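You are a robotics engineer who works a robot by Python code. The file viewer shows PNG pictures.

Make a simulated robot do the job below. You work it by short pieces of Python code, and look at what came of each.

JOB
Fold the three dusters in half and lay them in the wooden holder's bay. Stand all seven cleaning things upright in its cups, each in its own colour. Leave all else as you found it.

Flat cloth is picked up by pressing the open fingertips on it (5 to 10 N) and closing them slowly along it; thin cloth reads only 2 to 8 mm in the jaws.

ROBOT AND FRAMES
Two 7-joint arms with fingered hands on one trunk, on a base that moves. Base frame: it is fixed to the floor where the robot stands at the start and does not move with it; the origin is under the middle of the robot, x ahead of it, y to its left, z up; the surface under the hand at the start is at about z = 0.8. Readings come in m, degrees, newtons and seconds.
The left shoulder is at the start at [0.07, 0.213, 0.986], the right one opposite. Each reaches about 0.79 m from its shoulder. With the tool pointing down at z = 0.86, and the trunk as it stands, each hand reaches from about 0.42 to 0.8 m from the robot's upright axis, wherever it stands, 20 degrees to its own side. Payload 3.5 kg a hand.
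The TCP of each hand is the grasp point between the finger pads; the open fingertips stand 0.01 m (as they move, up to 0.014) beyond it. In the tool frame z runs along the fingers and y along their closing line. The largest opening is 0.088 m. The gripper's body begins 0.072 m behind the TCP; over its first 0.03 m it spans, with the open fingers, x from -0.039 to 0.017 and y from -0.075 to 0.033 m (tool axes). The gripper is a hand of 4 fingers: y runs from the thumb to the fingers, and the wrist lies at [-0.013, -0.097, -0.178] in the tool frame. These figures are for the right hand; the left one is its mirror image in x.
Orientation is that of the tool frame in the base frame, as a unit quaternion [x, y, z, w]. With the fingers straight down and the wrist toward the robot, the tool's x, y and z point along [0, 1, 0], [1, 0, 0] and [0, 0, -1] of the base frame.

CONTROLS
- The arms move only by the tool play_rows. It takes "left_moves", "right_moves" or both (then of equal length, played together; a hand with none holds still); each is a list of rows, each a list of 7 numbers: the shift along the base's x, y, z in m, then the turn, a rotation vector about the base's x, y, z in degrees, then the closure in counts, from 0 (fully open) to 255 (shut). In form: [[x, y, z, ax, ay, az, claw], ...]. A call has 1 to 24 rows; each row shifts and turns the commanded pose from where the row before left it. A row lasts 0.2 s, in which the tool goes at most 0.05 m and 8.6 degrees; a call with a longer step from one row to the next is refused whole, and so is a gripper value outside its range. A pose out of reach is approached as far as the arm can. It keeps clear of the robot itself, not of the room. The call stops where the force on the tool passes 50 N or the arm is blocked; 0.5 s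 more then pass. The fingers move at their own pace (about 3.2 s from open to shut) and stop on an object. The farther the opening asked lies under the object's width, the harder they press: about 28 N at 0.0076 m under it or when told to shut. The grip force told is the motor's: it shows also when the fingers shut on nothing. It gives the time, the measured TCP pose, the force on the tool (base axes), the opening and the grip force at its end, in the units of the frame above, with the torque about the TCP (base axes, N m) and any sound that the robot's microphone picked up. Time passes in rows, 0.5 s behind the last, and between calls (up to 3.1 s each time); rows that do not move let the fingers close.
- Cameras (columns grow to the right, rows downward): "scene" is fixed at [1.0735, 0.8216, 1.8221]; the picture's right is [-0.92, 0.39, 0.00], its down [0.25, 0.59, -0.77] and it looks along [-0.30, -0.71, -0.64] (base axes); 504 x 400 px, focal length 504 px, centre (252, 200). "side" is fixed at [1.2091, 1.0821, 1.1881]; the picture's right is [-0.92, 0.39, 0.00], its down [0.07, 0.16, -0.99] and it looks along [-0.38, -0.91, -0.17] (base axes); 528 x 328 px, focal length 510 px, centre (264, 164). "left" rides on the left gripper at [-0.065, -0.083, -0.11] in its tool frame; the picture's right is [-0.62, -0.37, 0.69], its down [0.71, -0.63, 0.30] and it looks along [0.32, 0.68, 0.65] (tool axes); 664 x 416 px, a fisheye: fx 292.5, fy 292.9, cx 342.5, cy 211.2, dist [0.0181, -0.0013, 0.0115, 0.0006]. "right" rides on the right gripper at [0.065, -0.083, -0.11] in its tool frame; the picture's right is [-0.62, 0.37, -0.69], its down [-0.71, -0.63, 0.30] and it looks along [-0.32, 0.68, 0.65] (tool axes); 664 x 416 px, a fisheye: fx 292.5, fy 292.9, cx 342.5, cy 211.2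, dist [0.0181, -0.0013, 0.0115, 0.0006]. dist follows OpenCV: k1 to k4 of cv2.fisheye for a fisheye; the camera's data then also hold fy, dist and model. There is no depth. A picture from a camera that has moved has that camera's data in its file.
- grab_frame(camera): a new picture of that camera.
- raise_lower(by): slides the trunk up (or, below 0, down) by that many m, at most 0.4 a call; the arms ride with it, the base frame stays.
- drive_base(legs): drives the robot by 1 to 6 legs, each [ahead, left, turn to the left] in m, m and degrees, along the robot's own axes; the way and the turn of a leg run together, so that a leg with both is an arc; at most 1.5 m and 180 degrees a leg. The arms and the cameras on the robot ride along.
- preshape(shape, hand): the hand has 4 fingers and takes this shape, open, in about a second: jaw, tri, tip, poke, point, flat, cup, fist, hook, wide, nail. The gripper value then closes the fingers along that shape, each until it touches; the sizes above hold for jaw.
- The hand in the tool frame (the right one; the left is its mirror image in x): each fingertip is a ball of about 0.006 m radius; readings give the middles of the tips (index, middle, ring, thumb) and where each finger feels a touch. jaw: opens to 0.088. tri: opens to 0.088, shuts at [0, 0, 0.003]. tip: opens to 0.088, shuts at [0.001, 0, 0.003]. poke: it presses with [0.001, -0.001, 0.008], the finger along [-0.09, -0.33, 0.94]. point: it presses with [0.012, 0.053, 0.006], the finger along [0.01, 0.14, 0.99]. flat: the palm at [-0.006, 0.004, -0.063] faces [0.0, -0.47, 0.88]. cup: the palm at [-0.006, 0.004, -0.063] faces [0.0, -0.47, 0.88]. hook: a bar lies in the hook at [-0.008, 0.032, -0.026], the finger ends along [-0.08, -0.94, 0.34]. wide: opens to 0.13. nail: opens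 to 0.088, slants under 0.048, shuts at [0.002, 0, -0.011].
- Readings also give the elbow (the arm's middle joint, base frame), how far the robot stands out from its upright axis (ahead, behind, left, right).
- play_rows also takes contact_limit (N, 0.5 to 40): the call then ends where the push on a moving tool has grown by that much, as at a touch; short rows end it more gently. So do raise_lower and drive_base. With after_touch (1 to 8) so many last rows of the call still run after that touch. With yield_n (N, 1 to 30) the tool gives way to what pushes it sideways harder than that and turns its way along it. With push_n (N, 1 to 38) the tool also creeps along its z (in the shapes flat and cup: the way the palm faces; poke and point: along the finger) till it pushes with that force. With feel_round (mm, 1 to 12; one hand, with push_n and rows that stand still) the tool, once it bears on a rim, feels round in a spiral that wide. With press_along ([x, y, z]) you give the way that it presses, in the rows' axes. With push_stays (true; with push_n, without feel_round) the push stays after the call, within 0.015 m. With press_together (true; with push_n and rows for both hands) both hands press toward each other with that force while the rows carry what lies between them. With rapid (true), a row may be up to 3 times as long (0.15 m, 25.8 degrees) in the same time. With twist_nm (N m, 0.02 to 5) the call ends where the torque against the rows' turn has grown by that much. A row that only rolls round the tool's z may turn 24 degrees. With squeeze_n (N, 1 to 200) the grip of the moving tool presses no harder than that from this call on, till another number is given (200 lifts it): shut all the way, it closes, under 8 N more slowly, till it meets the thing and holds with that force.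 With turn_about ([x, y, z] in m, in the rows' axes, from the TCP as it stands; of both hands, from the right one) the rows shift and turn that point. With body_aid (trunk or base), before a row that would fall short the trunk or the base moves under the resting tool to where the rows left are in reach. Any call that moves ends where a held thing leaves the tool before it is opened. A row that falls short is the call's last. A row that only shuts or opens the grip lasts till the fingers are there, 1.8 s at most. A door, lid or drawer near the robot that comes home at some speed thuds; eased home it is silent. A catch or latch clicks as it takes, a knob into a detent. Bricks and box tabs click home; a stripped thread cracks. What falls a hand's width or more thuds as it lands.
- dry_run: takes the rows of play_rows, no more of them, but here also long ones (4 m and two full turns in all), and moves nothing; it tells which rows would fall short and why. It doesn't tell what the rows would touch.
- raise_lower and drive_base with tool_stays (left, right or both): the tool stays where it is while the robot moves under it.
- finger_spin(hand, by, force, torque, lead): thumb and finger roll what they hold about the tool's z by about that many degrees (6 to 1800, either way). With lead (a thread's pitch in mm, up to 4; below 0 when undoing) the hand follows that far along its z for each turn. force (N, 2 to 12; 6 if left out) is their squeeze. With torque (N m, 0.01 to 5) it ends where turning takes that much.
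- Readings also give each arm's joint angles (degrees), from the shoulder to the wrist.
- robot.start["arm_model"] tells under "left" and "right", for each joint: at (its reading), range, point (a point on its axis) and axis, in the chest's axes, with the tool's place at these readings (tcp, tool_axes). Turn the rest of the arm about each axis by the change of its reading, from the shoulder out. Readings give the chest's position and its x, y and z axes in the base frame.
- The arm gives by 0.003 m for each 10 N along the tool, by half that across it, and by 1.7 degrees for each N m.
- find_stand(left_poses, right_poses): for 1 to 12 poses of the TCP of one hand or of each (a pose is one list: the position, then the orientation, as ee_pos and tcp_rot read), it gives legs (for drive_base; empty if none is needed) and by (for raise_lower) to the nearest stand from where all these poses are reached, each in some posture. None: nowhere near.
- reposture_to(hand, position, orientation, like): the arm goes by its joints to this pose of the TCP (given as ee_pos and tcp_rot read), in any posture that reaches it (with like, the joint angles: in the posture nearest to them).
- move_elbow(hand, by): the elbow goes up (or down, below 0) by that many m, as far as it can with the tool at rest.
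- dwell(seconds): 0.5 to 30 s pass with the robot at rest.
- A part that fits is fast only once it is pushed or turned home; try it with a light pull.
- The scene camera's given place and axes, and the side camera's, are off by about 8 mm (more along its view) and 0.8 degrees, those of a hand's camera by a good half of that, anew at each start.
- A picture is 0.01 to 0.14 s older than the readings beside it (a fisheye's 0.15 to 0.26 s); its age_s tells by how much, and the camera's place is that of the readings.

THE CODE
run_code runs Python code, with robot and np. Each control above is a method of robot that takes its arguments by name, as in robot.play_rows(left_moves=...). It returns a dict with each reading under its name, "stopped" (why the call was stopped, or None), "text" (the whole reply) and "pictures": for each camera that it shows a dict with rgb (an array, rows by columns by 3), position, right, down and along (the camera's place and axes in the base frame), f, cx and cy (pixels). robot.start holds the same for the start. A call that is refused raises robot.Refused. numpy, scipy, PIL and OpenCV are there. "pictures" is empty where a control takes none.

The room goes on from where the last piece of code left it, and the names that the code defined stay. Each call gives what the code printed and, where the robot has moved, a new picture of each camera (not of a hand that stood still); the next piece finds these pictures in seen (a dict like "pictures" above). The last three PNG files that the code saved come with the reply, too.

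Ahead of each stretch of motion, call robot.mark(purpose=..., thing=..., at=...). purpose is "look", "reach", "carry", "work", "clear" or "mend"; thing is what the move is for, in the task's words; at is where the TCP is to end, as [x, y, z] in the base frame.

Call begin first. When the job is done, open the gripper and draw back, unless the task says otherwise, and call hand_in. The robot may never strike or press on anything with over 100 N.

Request:
begin()

```text
The code runs in /workdir/runs/start0.
time_s: 0.0
left_ee_pos: [0.4817, 0.0442, 1.0786]
left_tcp_rot: [0.705, 0.71, 0.004, -0.001]
left_ft_force: [0.0, 0.0, 0.0]
left_wrist_torque: [0.0, 0.0, 0.0]
left_gripper_width: 0.0876
left_gripper_force: 0.0
left_shape: jaw
left_fingertips: [[-0.0045, 0.0492, 0.0021], [0.0088, 0.0497, 0.0028], [0.0231, 0.05, 0.0007], [-0.0003, -0.0501, 0.0005]]
left_joint angles: [155.7, 9.4, 66.2, 85.1, 74.3, -29.2, -16.2]
left_elbow: [0.202, 0.235, 1.25]
right_ee_pos: [0.4279, -0.3881, 1.0465]
right_tcp_rot: [0.705, 0.709, 0.0, -0.002]
right_ft_force: [0.0, 0.0, 0.0]
right_wrist_torque: [0.0, 0.0, 0.0]
right_gripper_width: 0.0876
right_gripper_force: 0.1
right_shape: jaw
right_fingertips: [[0.005, 0.0487, 0.0016], [-0.0091, 0.0506, 0.0027], [-0.0236, 0.0499, 0.0004], [0.0005, -0.0502, 0.0011]]
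right_joint angles: [158.0, -9.7, -72.1, 99.5, -72.9, -28.1, 0.6]
right_elbow: [0.1891, -0.191, 1.2561]
trunk travel left (down, up): [-0.549, 0.291]
robot x, y, heading: [0.0029, 0.0016, 0.1]
stands out: [0.55, 0.26, 0.3, 0.44]
chest position: [0.0023, -0.0008, 0.9855]
chest axes: [[1.0, 0.0, -0.0024], [0.0, 1.0, 0.0008], [0.0024, -0.0008, 1.0]]
at 0 s; pictures: scene, right, left, side
```

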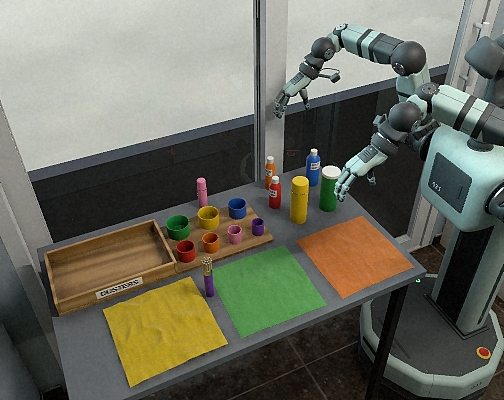

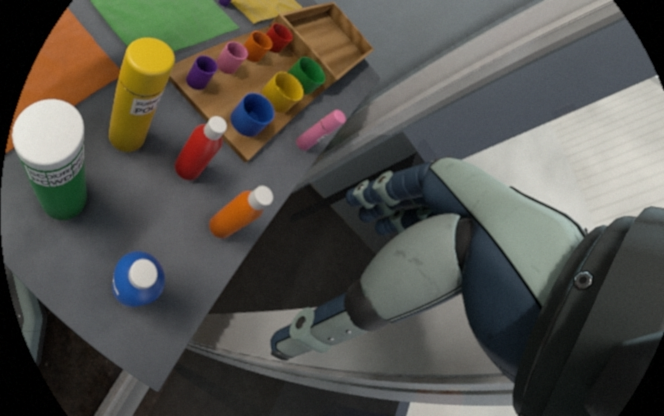

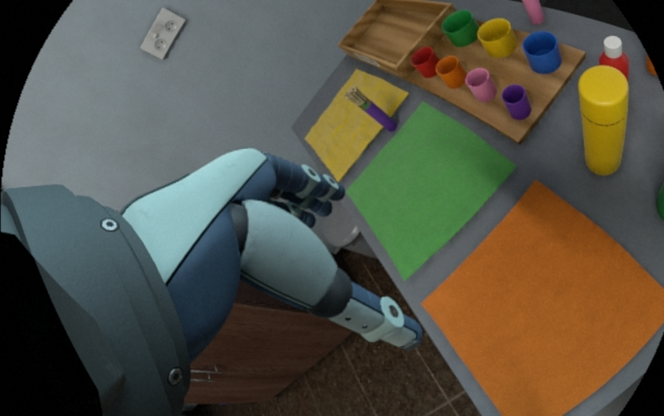

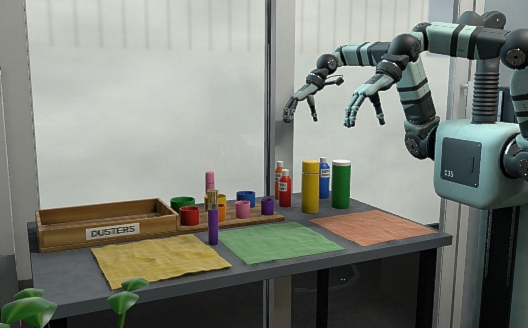

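```python
from PIL import Image
import cv2, json
S=robot.start
print([k for k in S.keys()])
for k,v in S['pictures'].items():
    print(k,{a:(b if a!='rgb' else b.shape) for a,b in v.items()})
print(S['arm_model'])
def save(img,name,s=3,crop=None):
    a=img
    if crop: a=a[crop[1]:crop[3],crop[0]:crop[2]]
    a=cv2.resize(a,None,fx=s,fy=s,interpolation=cv2.INTER_CUBIC)
    Image.fromarray(a).save(name)
P0=S['pictures']
save(P0['scene']['rgb'],'a.png',4,(20,130,440,400))
save(P0['side']['rgb'],'b.png',4,(20,140,470,328))
save(P0['right']['rgb'],'c.png',2.5)
```

```text
['stopped', 'text', 'time_s', 'left_ee_pos', 'left_tcp_rot', 'left_ft_force', 'left_wrist_torque', 'left_gripper_width', 'left_gripper_force', 'left_shape', 'left_fingertips', 'left_joint angles', 'left_elbow', 'right_ee_pos', 'right_tcp_rot', 'right_ft_force', 'right_wrist_torque', 'right_gripper_width', 'right_gripper_force', 'right_shape', 'right_fingertips', 'right_joint angles', 'right_elbow', 'trunk travel left (down, up)', 'robot x, y, heading', 'stands out', 'chest position', 'chest axes', 'pictures', 'arm_model']
scene {'position': array([1.0735, 0.8216, 1.8221]), 'right': array([-0.9211,  0.3893,  0.    ]), 'down': array([ 0.2477,  0.5859, -0.7716]), 'along': array([-0.3004, -0.7107, -0.6361]), 'f': 503.8, 'cx': 252.0, 'cy': 200.0, 'age_s': 0.079, 'rgb': (400, 504, 3)}
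right {'position': array([ 0.3458, -0.3233,  1.1564]), 'right': array([ 0.3723, -0.6207,  0.6901]), 'down': array([-0.6272, -0.7163, -0.3058]), 'along': array([ 0.6841, -0.3189, -0.6559]), 'f': 292.5, 'cx': 342.5, 'cy': 211.2, 'fy': 292.9, 'dist': array([ 0.0181, -0.0013,  0.0115,  0.0006]), 'model': 'fisheye', 'age_s': 0.231, 'rgb': (416, 664, 3)}
left {'position': array([ 0.3997, -0.0224,  1.1874]), 'right': array([-0.3601, -0.6168, -0.6999]), 'down': array([-0.6327,  0.7128, -0.3028]), 'along': array([ 0.6857,  0.3338, -0.647 ]), 'f': 292.5, 'cx': 342.5, 'cy': 211.2, 'fy': 292.9, 'dist': array([ 0.0181, -0.0013,  0.0115,  0.0006]), 'model': 'fisheye', 'age_s': 0.222, 'rgb': (416, 664, 3)}
side {'position': array([1.2091, 1.0821, 1.1881]), 'right': array([-0.9214,  0.3886,  0.    ]), 'down': array([ 0.0667,  0.1582, -0.9851]), 'along': array([-0.3829, -0.9077, -0.1717]), 'f': 509.6, 'cx': 264.0, 'cy': 164.0, 'age_s': 0.115, 'rgb': (328, 528, 3)}
{'left': {'at': [155.66, 9.39, 66.21, 85.05, 74.31, -29.16, -16.17], 'range': [[-66.0, 170.0], [-23.0, 147.0], [-147.0, 147.0], [2.0, 144.0], [-84.0, 84.0], [-115.0, 115.0], [-172.0, 172.0]], 'point': [[0.0676, 0.1461, 0.0002], [0.0676, 0.2136, 0.0002], [0.1034, 0.2281, 0.0798], [0.1994, 0.2359, 0.2649], [0.3124, 0.0467, 0.3018], [0.3777, 0.057, 0.2724], [0.4112, 0.0575, 0.2288]], 'axis': [[0.0, -1.0, 0.0008], [-0.9121, 0.0003, 0.4099], [-0.4044, -0.1638, -0.8998], [0.8077, 0.3976, -0.4354], [0.3659, 0.2411, 0.8989], [0.2268, -0.9599, 0.1651], [-0.6099, -0.0078, 0.7924]], 'slides': [False, False, False, False, False, False, False], 'tcp': [0.4764, 0.0459, 0.0955], 'tool_axes': [[-0.0063, 1.0, 0.005], [0.9999, 0.0062, 0.0103], [0.0102, 0.005, -0.9999]]}, 'right': {'at': [158.0, -9.66, -72.1, 99.49, -72.94, -28.09, 0.64], 'range':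 [[-66.0, 170.0], [-23.0, 147.0], [-147.0, 147.0], [2.0, 144.0], [-84.0, 84.0], [-115.0, 115.0], [-172.0, 172.0]], 'point': [[0.0676, -0.1447, 0.0004], [0.0676, -0.2121, 0.0005], [0.1001, -0.1972, 0.0815], [0.1859, -0.1896, 0.2714], [0.2599, -0.4004, 0.2718], [0.3256, -0.3997, 0.2415], [0.3588, -0.3995, 0.1976]], 'axis': [[0.0, -1.0, 0.0008], [0.9281, -0.0003, -0.3724], [0.3671, 0.1684, 0.9148], [0.8639, 0.3027, -0.4025], [-0.419, -0.0114, -0.9079], [0.0137, -0.9999, 0.0062], [0.6037, 0.0033, -0.7972]], 'slides': [False, False, False, False, False, False, False], 'tcp': [0.4228, -0.3866, 0.0639], 'tool_axes': [[-0.0049, 1.0, 0.0005], [1.0, 0.0049, 0.0024], [0.0024, 0.0005, -1.0]]}}
at 0 s; pictures: a.png, b.png, c.png
```

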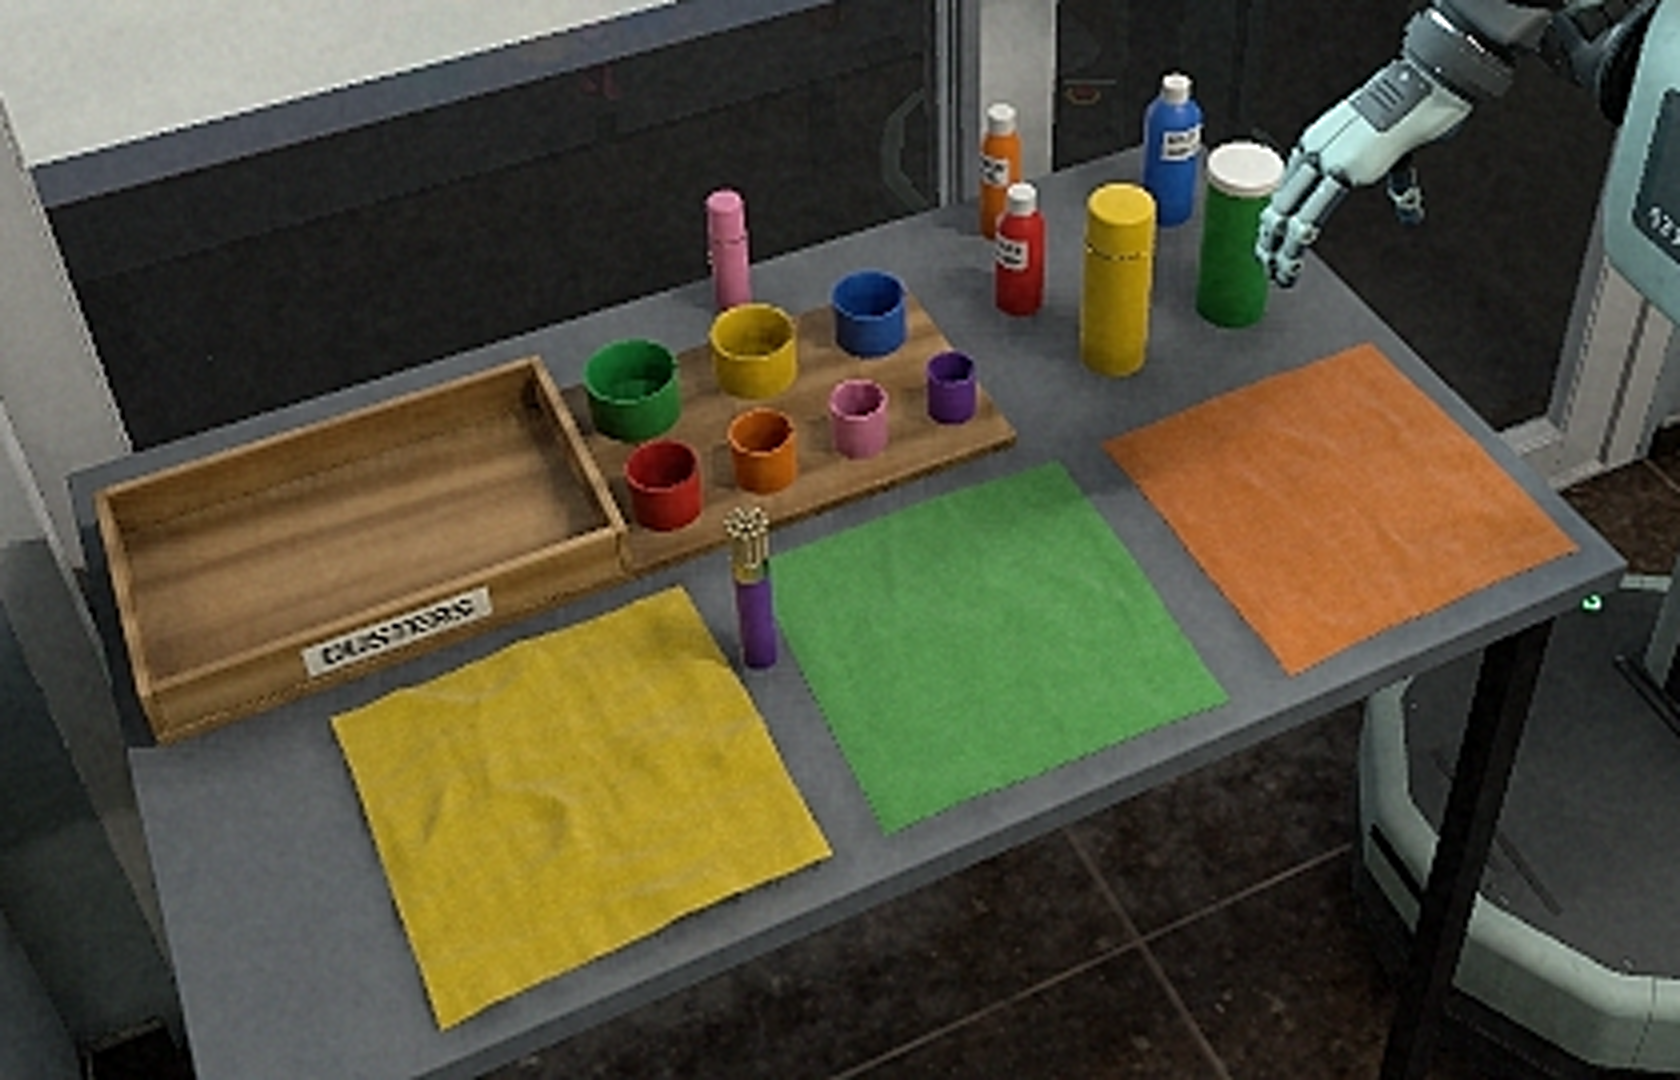

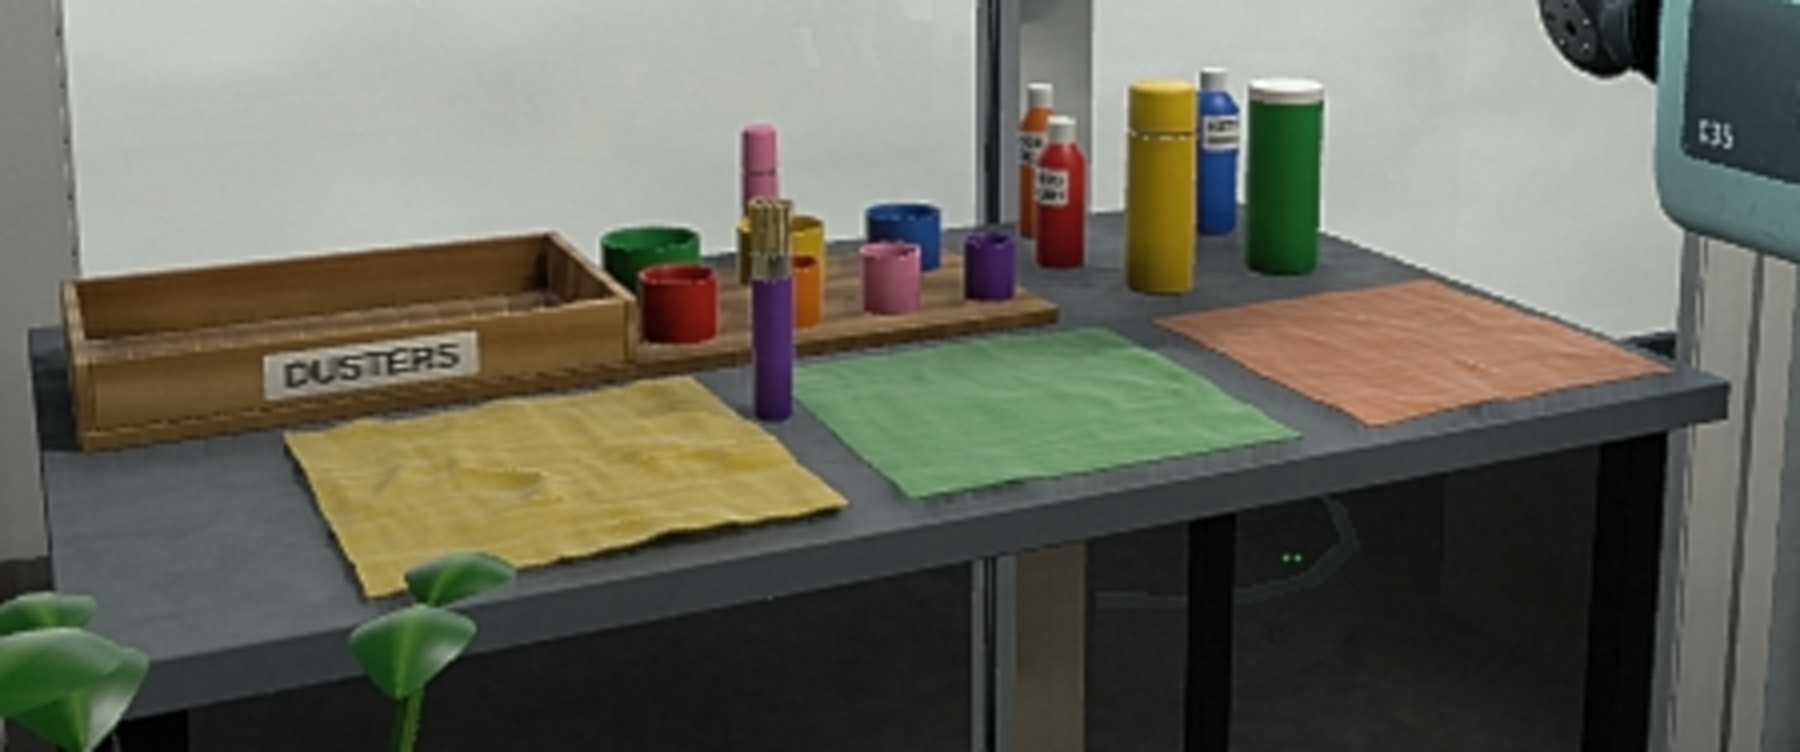

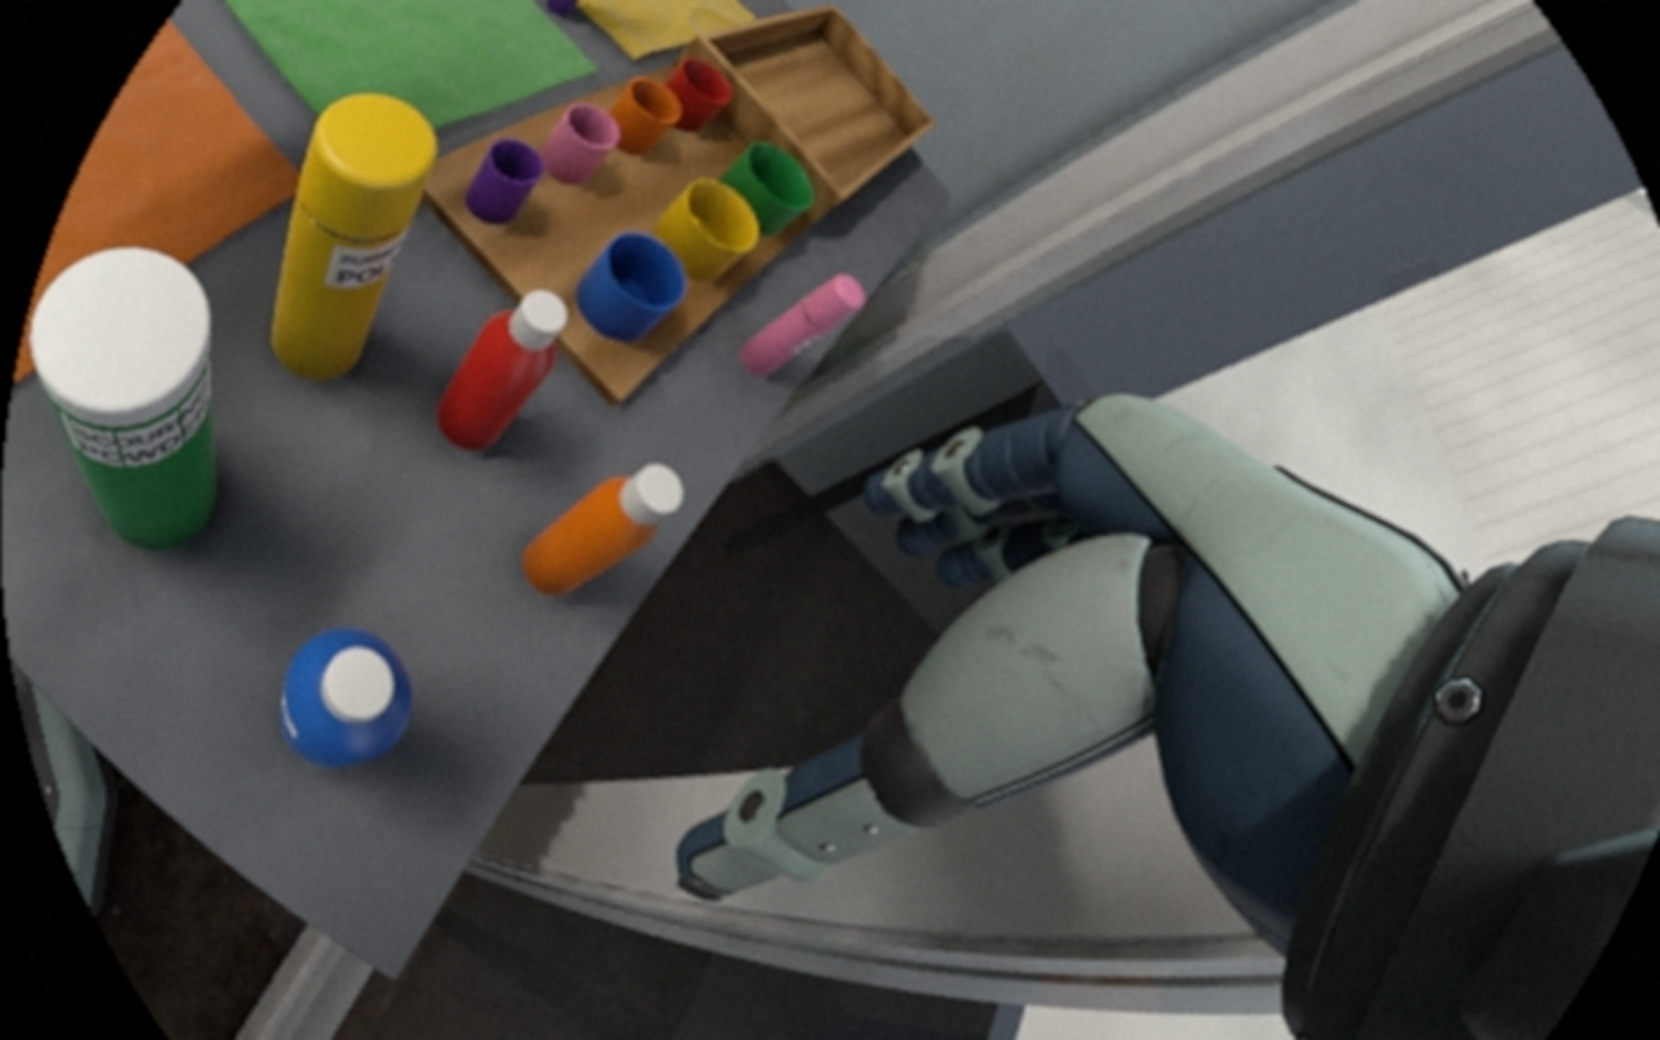

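```python
def ray(c,u,v):
    x=(u-c['cx'])/c['f']; y=(v-c['cy'])/c.get('fy',c['f'])
    if c.get('model')=='fisheye':
        td=np.hypot(x,y); k=c['dist']; t=td
        for _ in range(20):
            t=td/(1+k[0]*t**2+k[1]*t**4+k[2]*t**6+k[3]*t**8)
        s=np.sin(t)/max(td,1e-9)
        d=np.array([x*s,y*s,np.cos(t)])
    else: d=np.array([x,y,1.])
    w=d[0]*np.array(c['right'])+d[1]*np.array(c['down'])+d[2]*np.array(c['along'])
    return w/np.linalg.norm(w)
def proj(c,p):
    p=np.asarray(p,float); q=p-np.array(c['position'])
    x=q@np.array(c['right']);y=q@np.array(c['down']);z=q@np.array(c['along'])
    if c.get('model')=='fisheye':
        r=np.hypot(x,y); t=np.arctan2(r,z);k=c['dist']
        td=t*(1+k[0]*t**2+k[1]*t**4+k[2]*t**6+k[3]*t**8)
        s=td/np.maximum(r,1e-9)
        return np.stack([c['cx']+c['f']*x*s,c['cy']+c['fy']*y*s],-1)
    return np.stack([c['cx']+c['f']*x/z,c['cy']+c['f']*y/z],-1)
def hit(c,u,v,z):
    d=ray(c,u,v);o=np.array(c['position']);return o+d*(z-o[2])/d[2]
def tri(obs):
    A=np.zeros((3,3));b=np.zeros(3)
    for c,u,v in obs:
        d=ray(c,u,v);M=np.eye(3)-np.outer(d,d);A+=M;b+=M@np.array(c['position'])
    p=np.linalg.solve(A,b)
    return p,[np.round(proj(c,p)-[u,v],1) for c,u,v in obs]
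def grab(cam,n=1):
    acc=None
    for i in range(n):
        r=robot.grab_frame(camera=cam)
        c=r['pictures'][cam] if 'pictures' in r else r
        acc=c['rgb'].astype(float) if acc is None else acc+c['rgb']
    c=dict(c);c['rgb']=(acc/n).round().astype(np.uint8);return c
def ortho(c,z,x0,x1,y0,y1,res=0.001,grid=0.05):
    # picture: x to the right, y up
    xs=np.arange(x0,x1,res);ys=np.arange(y1,y0,-res)
    X,Y=np.meshgrid(xs,ys);p=np.stack([X,Y,np.full_like(X,z)],-1)
    uv=proj(c,p).astype(np.float32)
    im=cv2.remap(c['rgb'],uv[...,0]-0.5,uv[...,1]-0.5,cv2.INTER_CUBIC)
    if grid:
        ov=im.copy()
        for x in np.arange(np.ceil(x0/grid)*grid,x1,grid):
            i=int(round((x-x0)/res));cv2.line(ov,(i,0),(i,im.shape[0]),(255,255,255),1)
        for y in np.arange(np.ceil(y0/grid)*grid,y1,grid):
            j=int(round((y1-y)/res));cv2.line(ov,(0,j),(im.shape[1],j),(255,255,255),1)
        im=cv2.addWeighted(im,0.75,ov,0.25,0)
        for x in np.arange(np.ceil(x0/grid)*grid,x1,grid):
            i=int(round((x-x0)/res));cv2.putText(im,'%.2f'%x,(i+2,12),0,0.4,(0,255,255),1)
        for y in np.arange(np.ceil(y0/grid)*grid,y1,grid):
            j=int(round((y1-y)/res));cv2.putText(im,'%.2f'%y,(0,j-2),0,0.4,(0,255,255),1)
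    return im
A0={k:grab(k,6) for k in ['scene','side','left','right']}
for k in ['scene','left','right']:
    Image.fromarray(ortho(A0[k],0.8,0.15,1.5,-0.55,0.35)).save('o_%s.png'%k)
```

```text
at 0 s; pictures: o_scene.png, o_left.png, o_right.png
```

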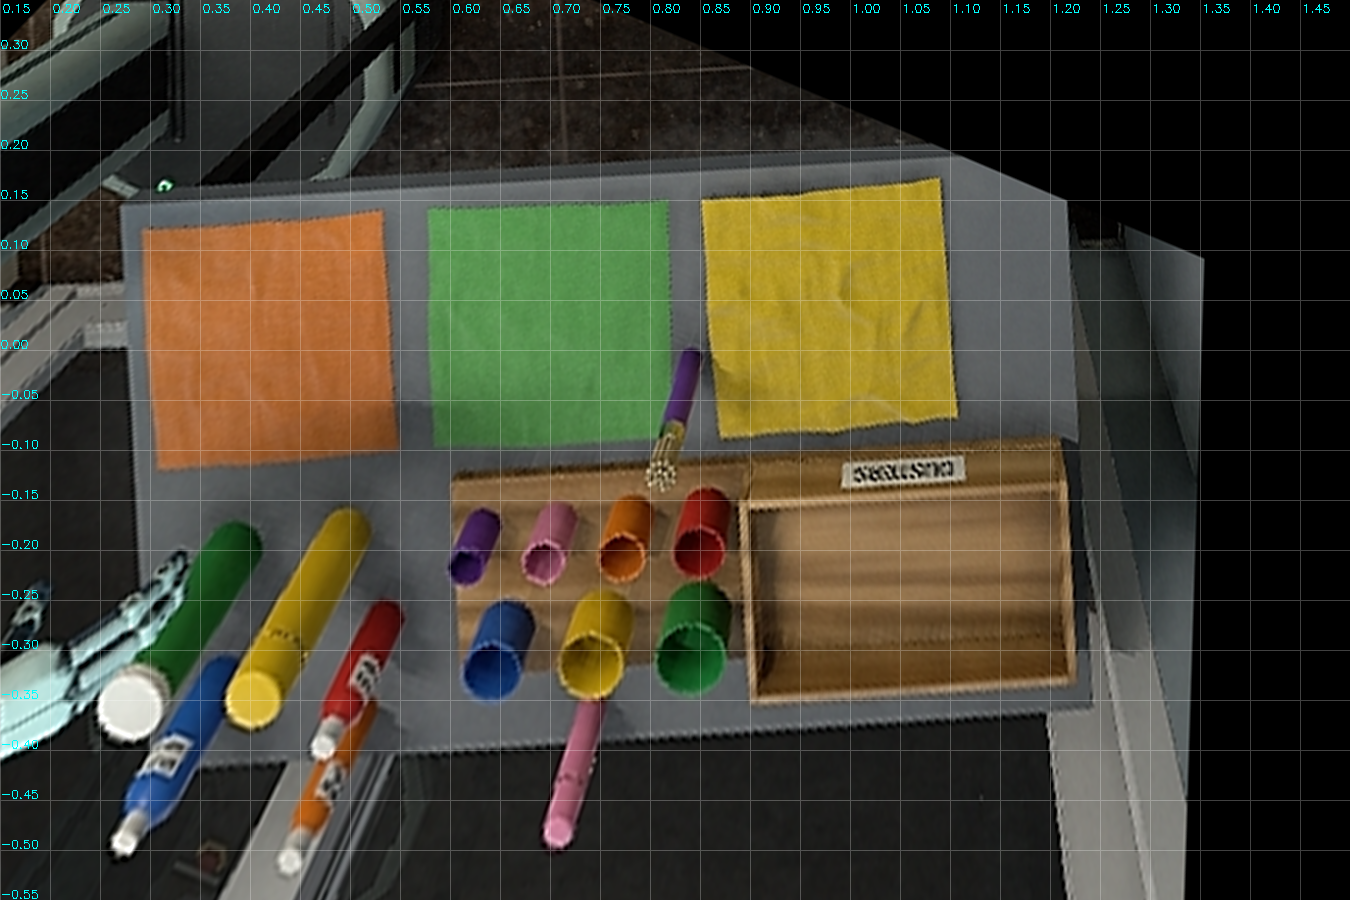

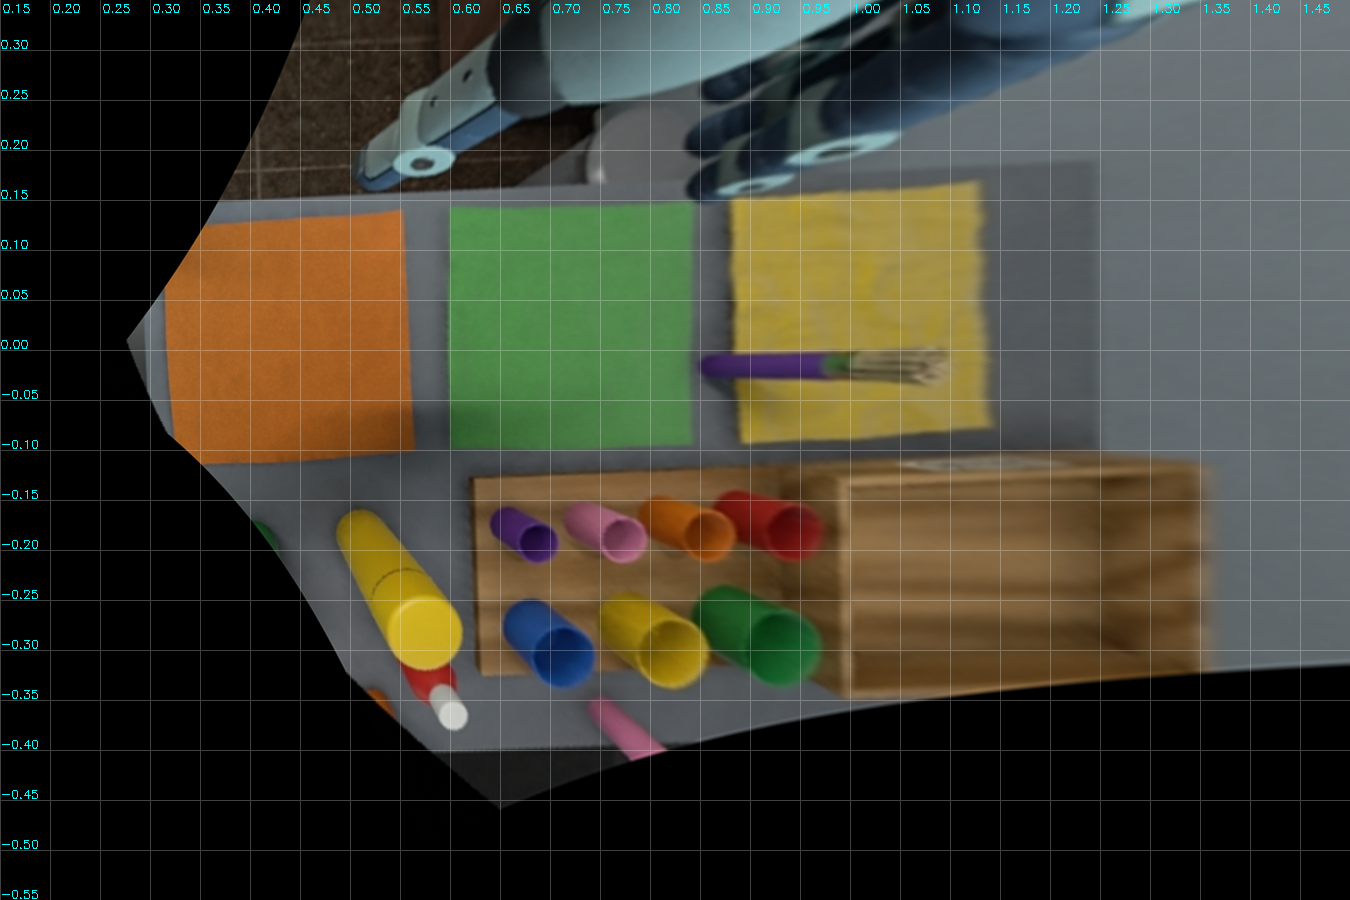

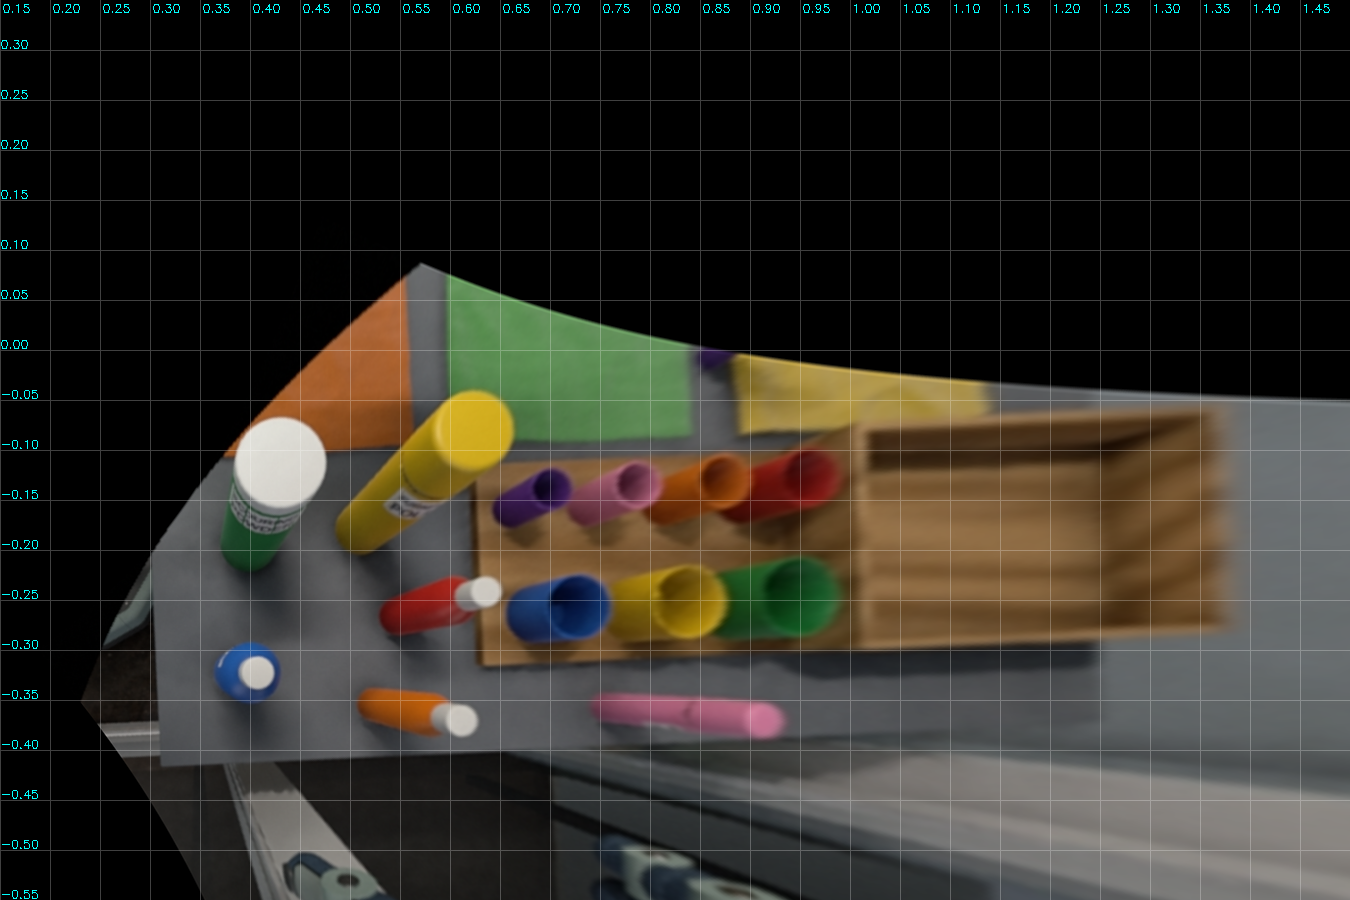

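```python
save(A0['left']['rgb'],'a.png',2.5)
g=lambda im,ga:(255*(im/255.)**ga).astype(np.uint8)
Image.fromarray(g(ortho(A0['left'],0.0,-0.3,1.6,-0.5,1.8,res=0.002,grid=0.1),0.6)).save('b.png')
save(g(A0['scene']['rgb'],0.6),'c.png',3)
```

```text
at 0 s; pictures: a.png, b.png, c.png
```

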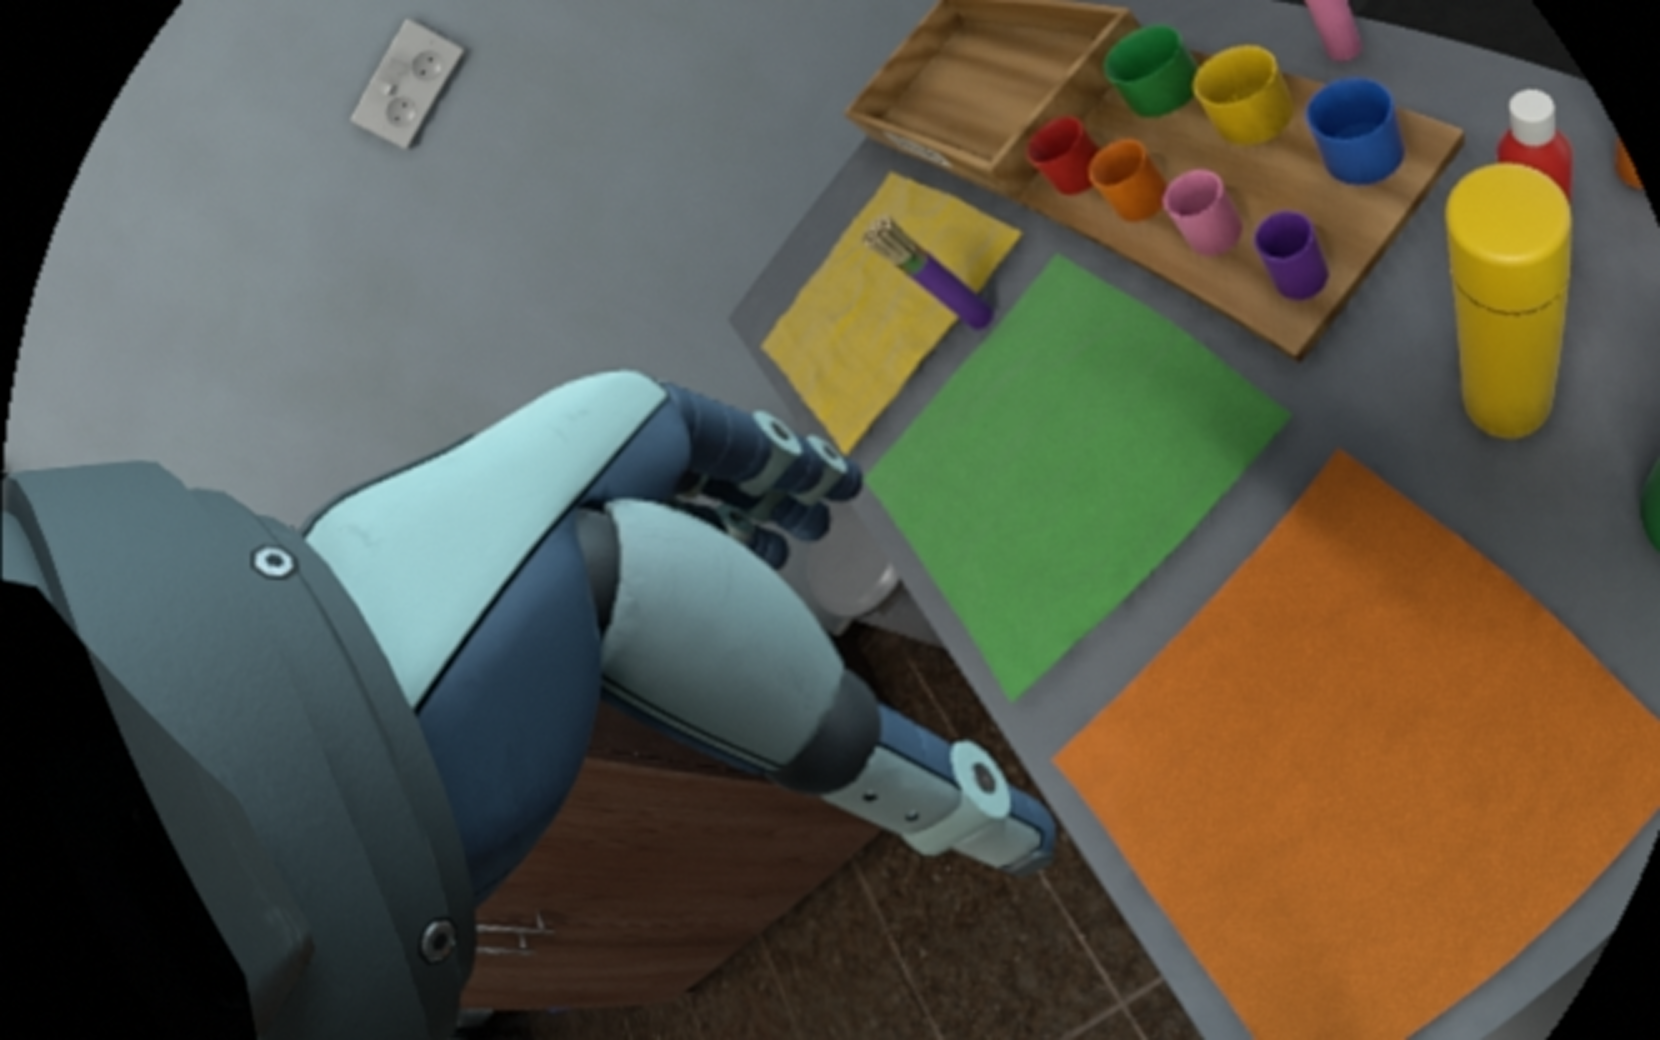

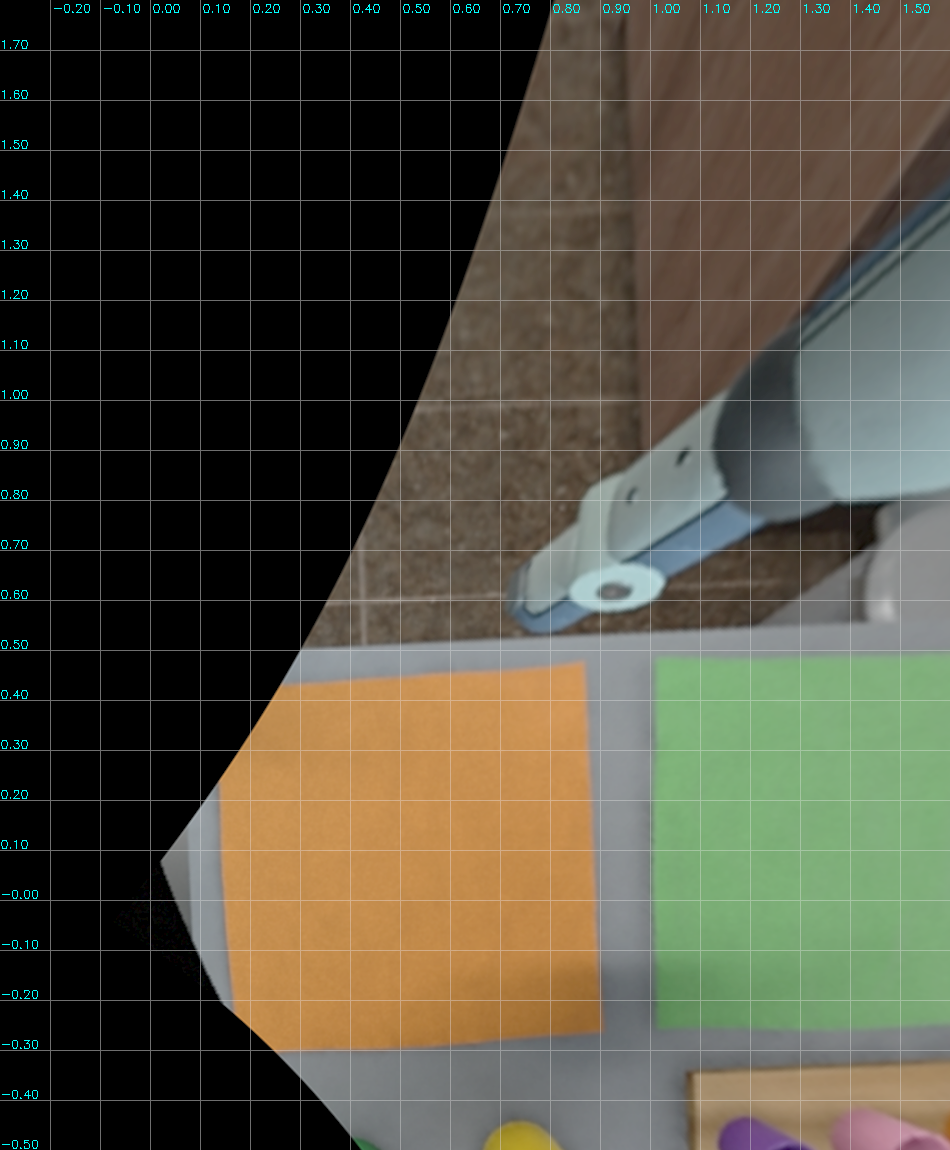

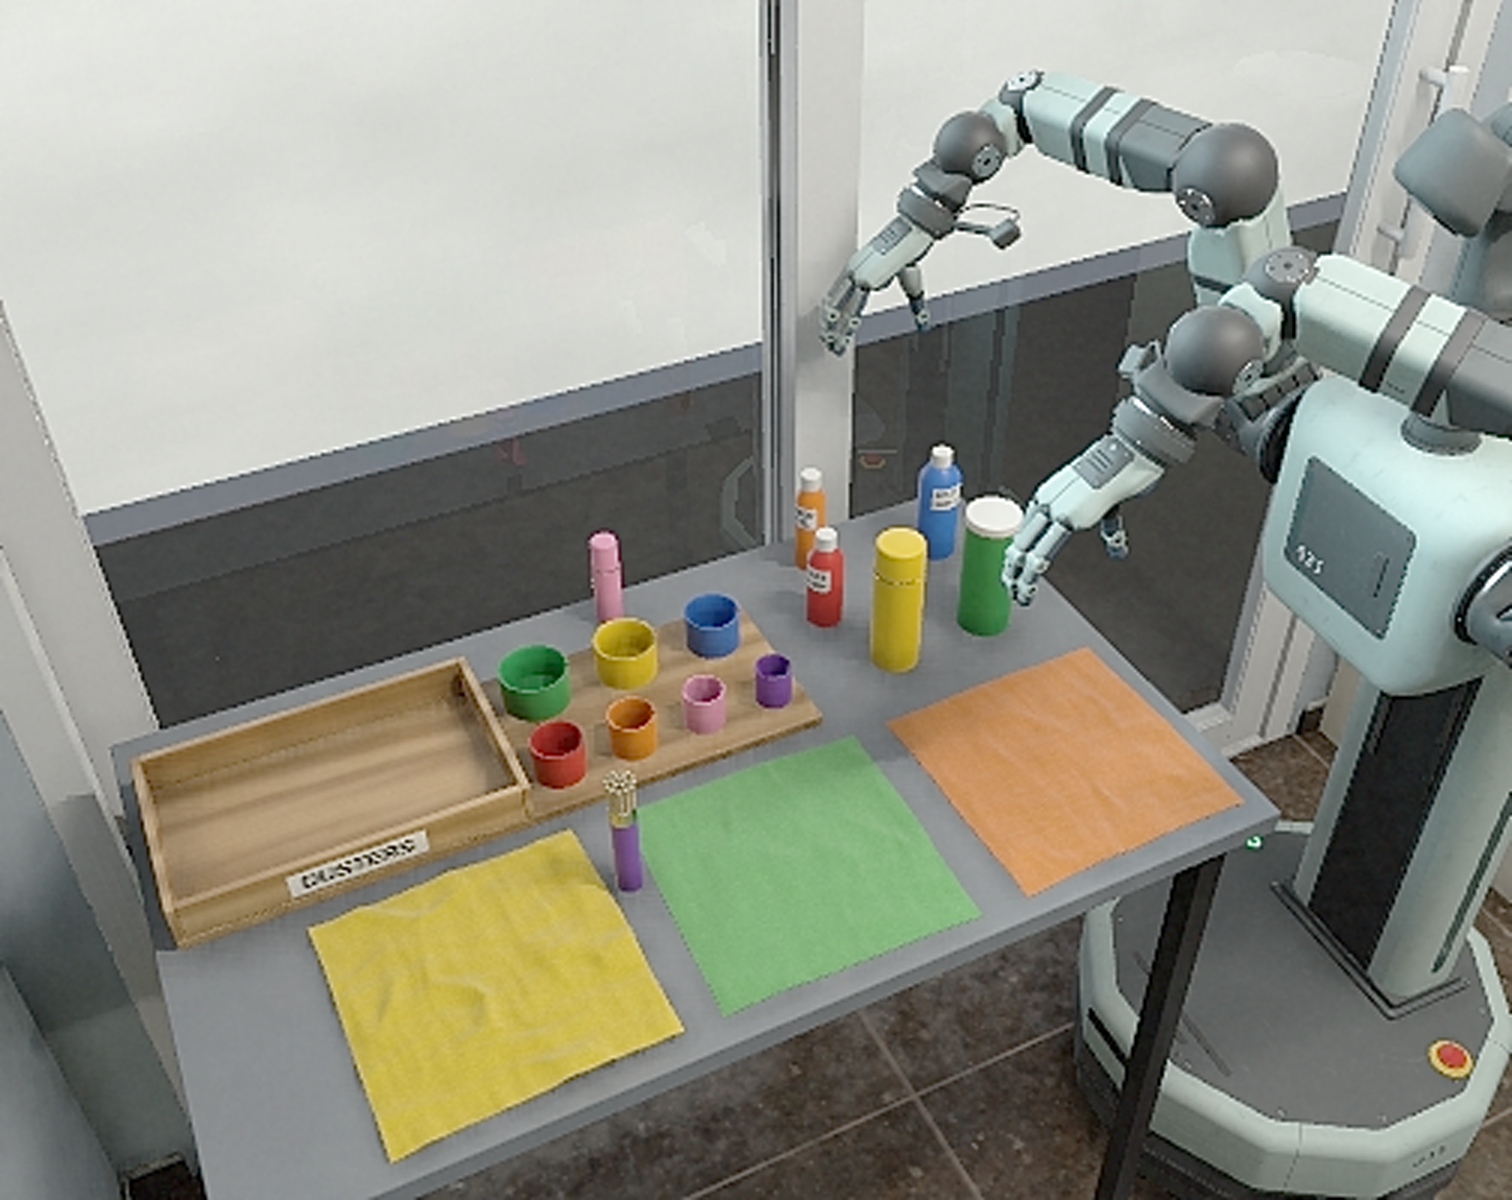

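```python
save(g(A0['left']['rgb'],0.6),'a.png',8,(290,170,440,310))
save(g(A0['side']['rgb'],0.6),'b.png',3)
save(g(A0['left']['rgb'],0.6),'c.png',5,(160,260,480,416))
```

```text
at 0 s; pictures: a.png, b.png, c.png
```

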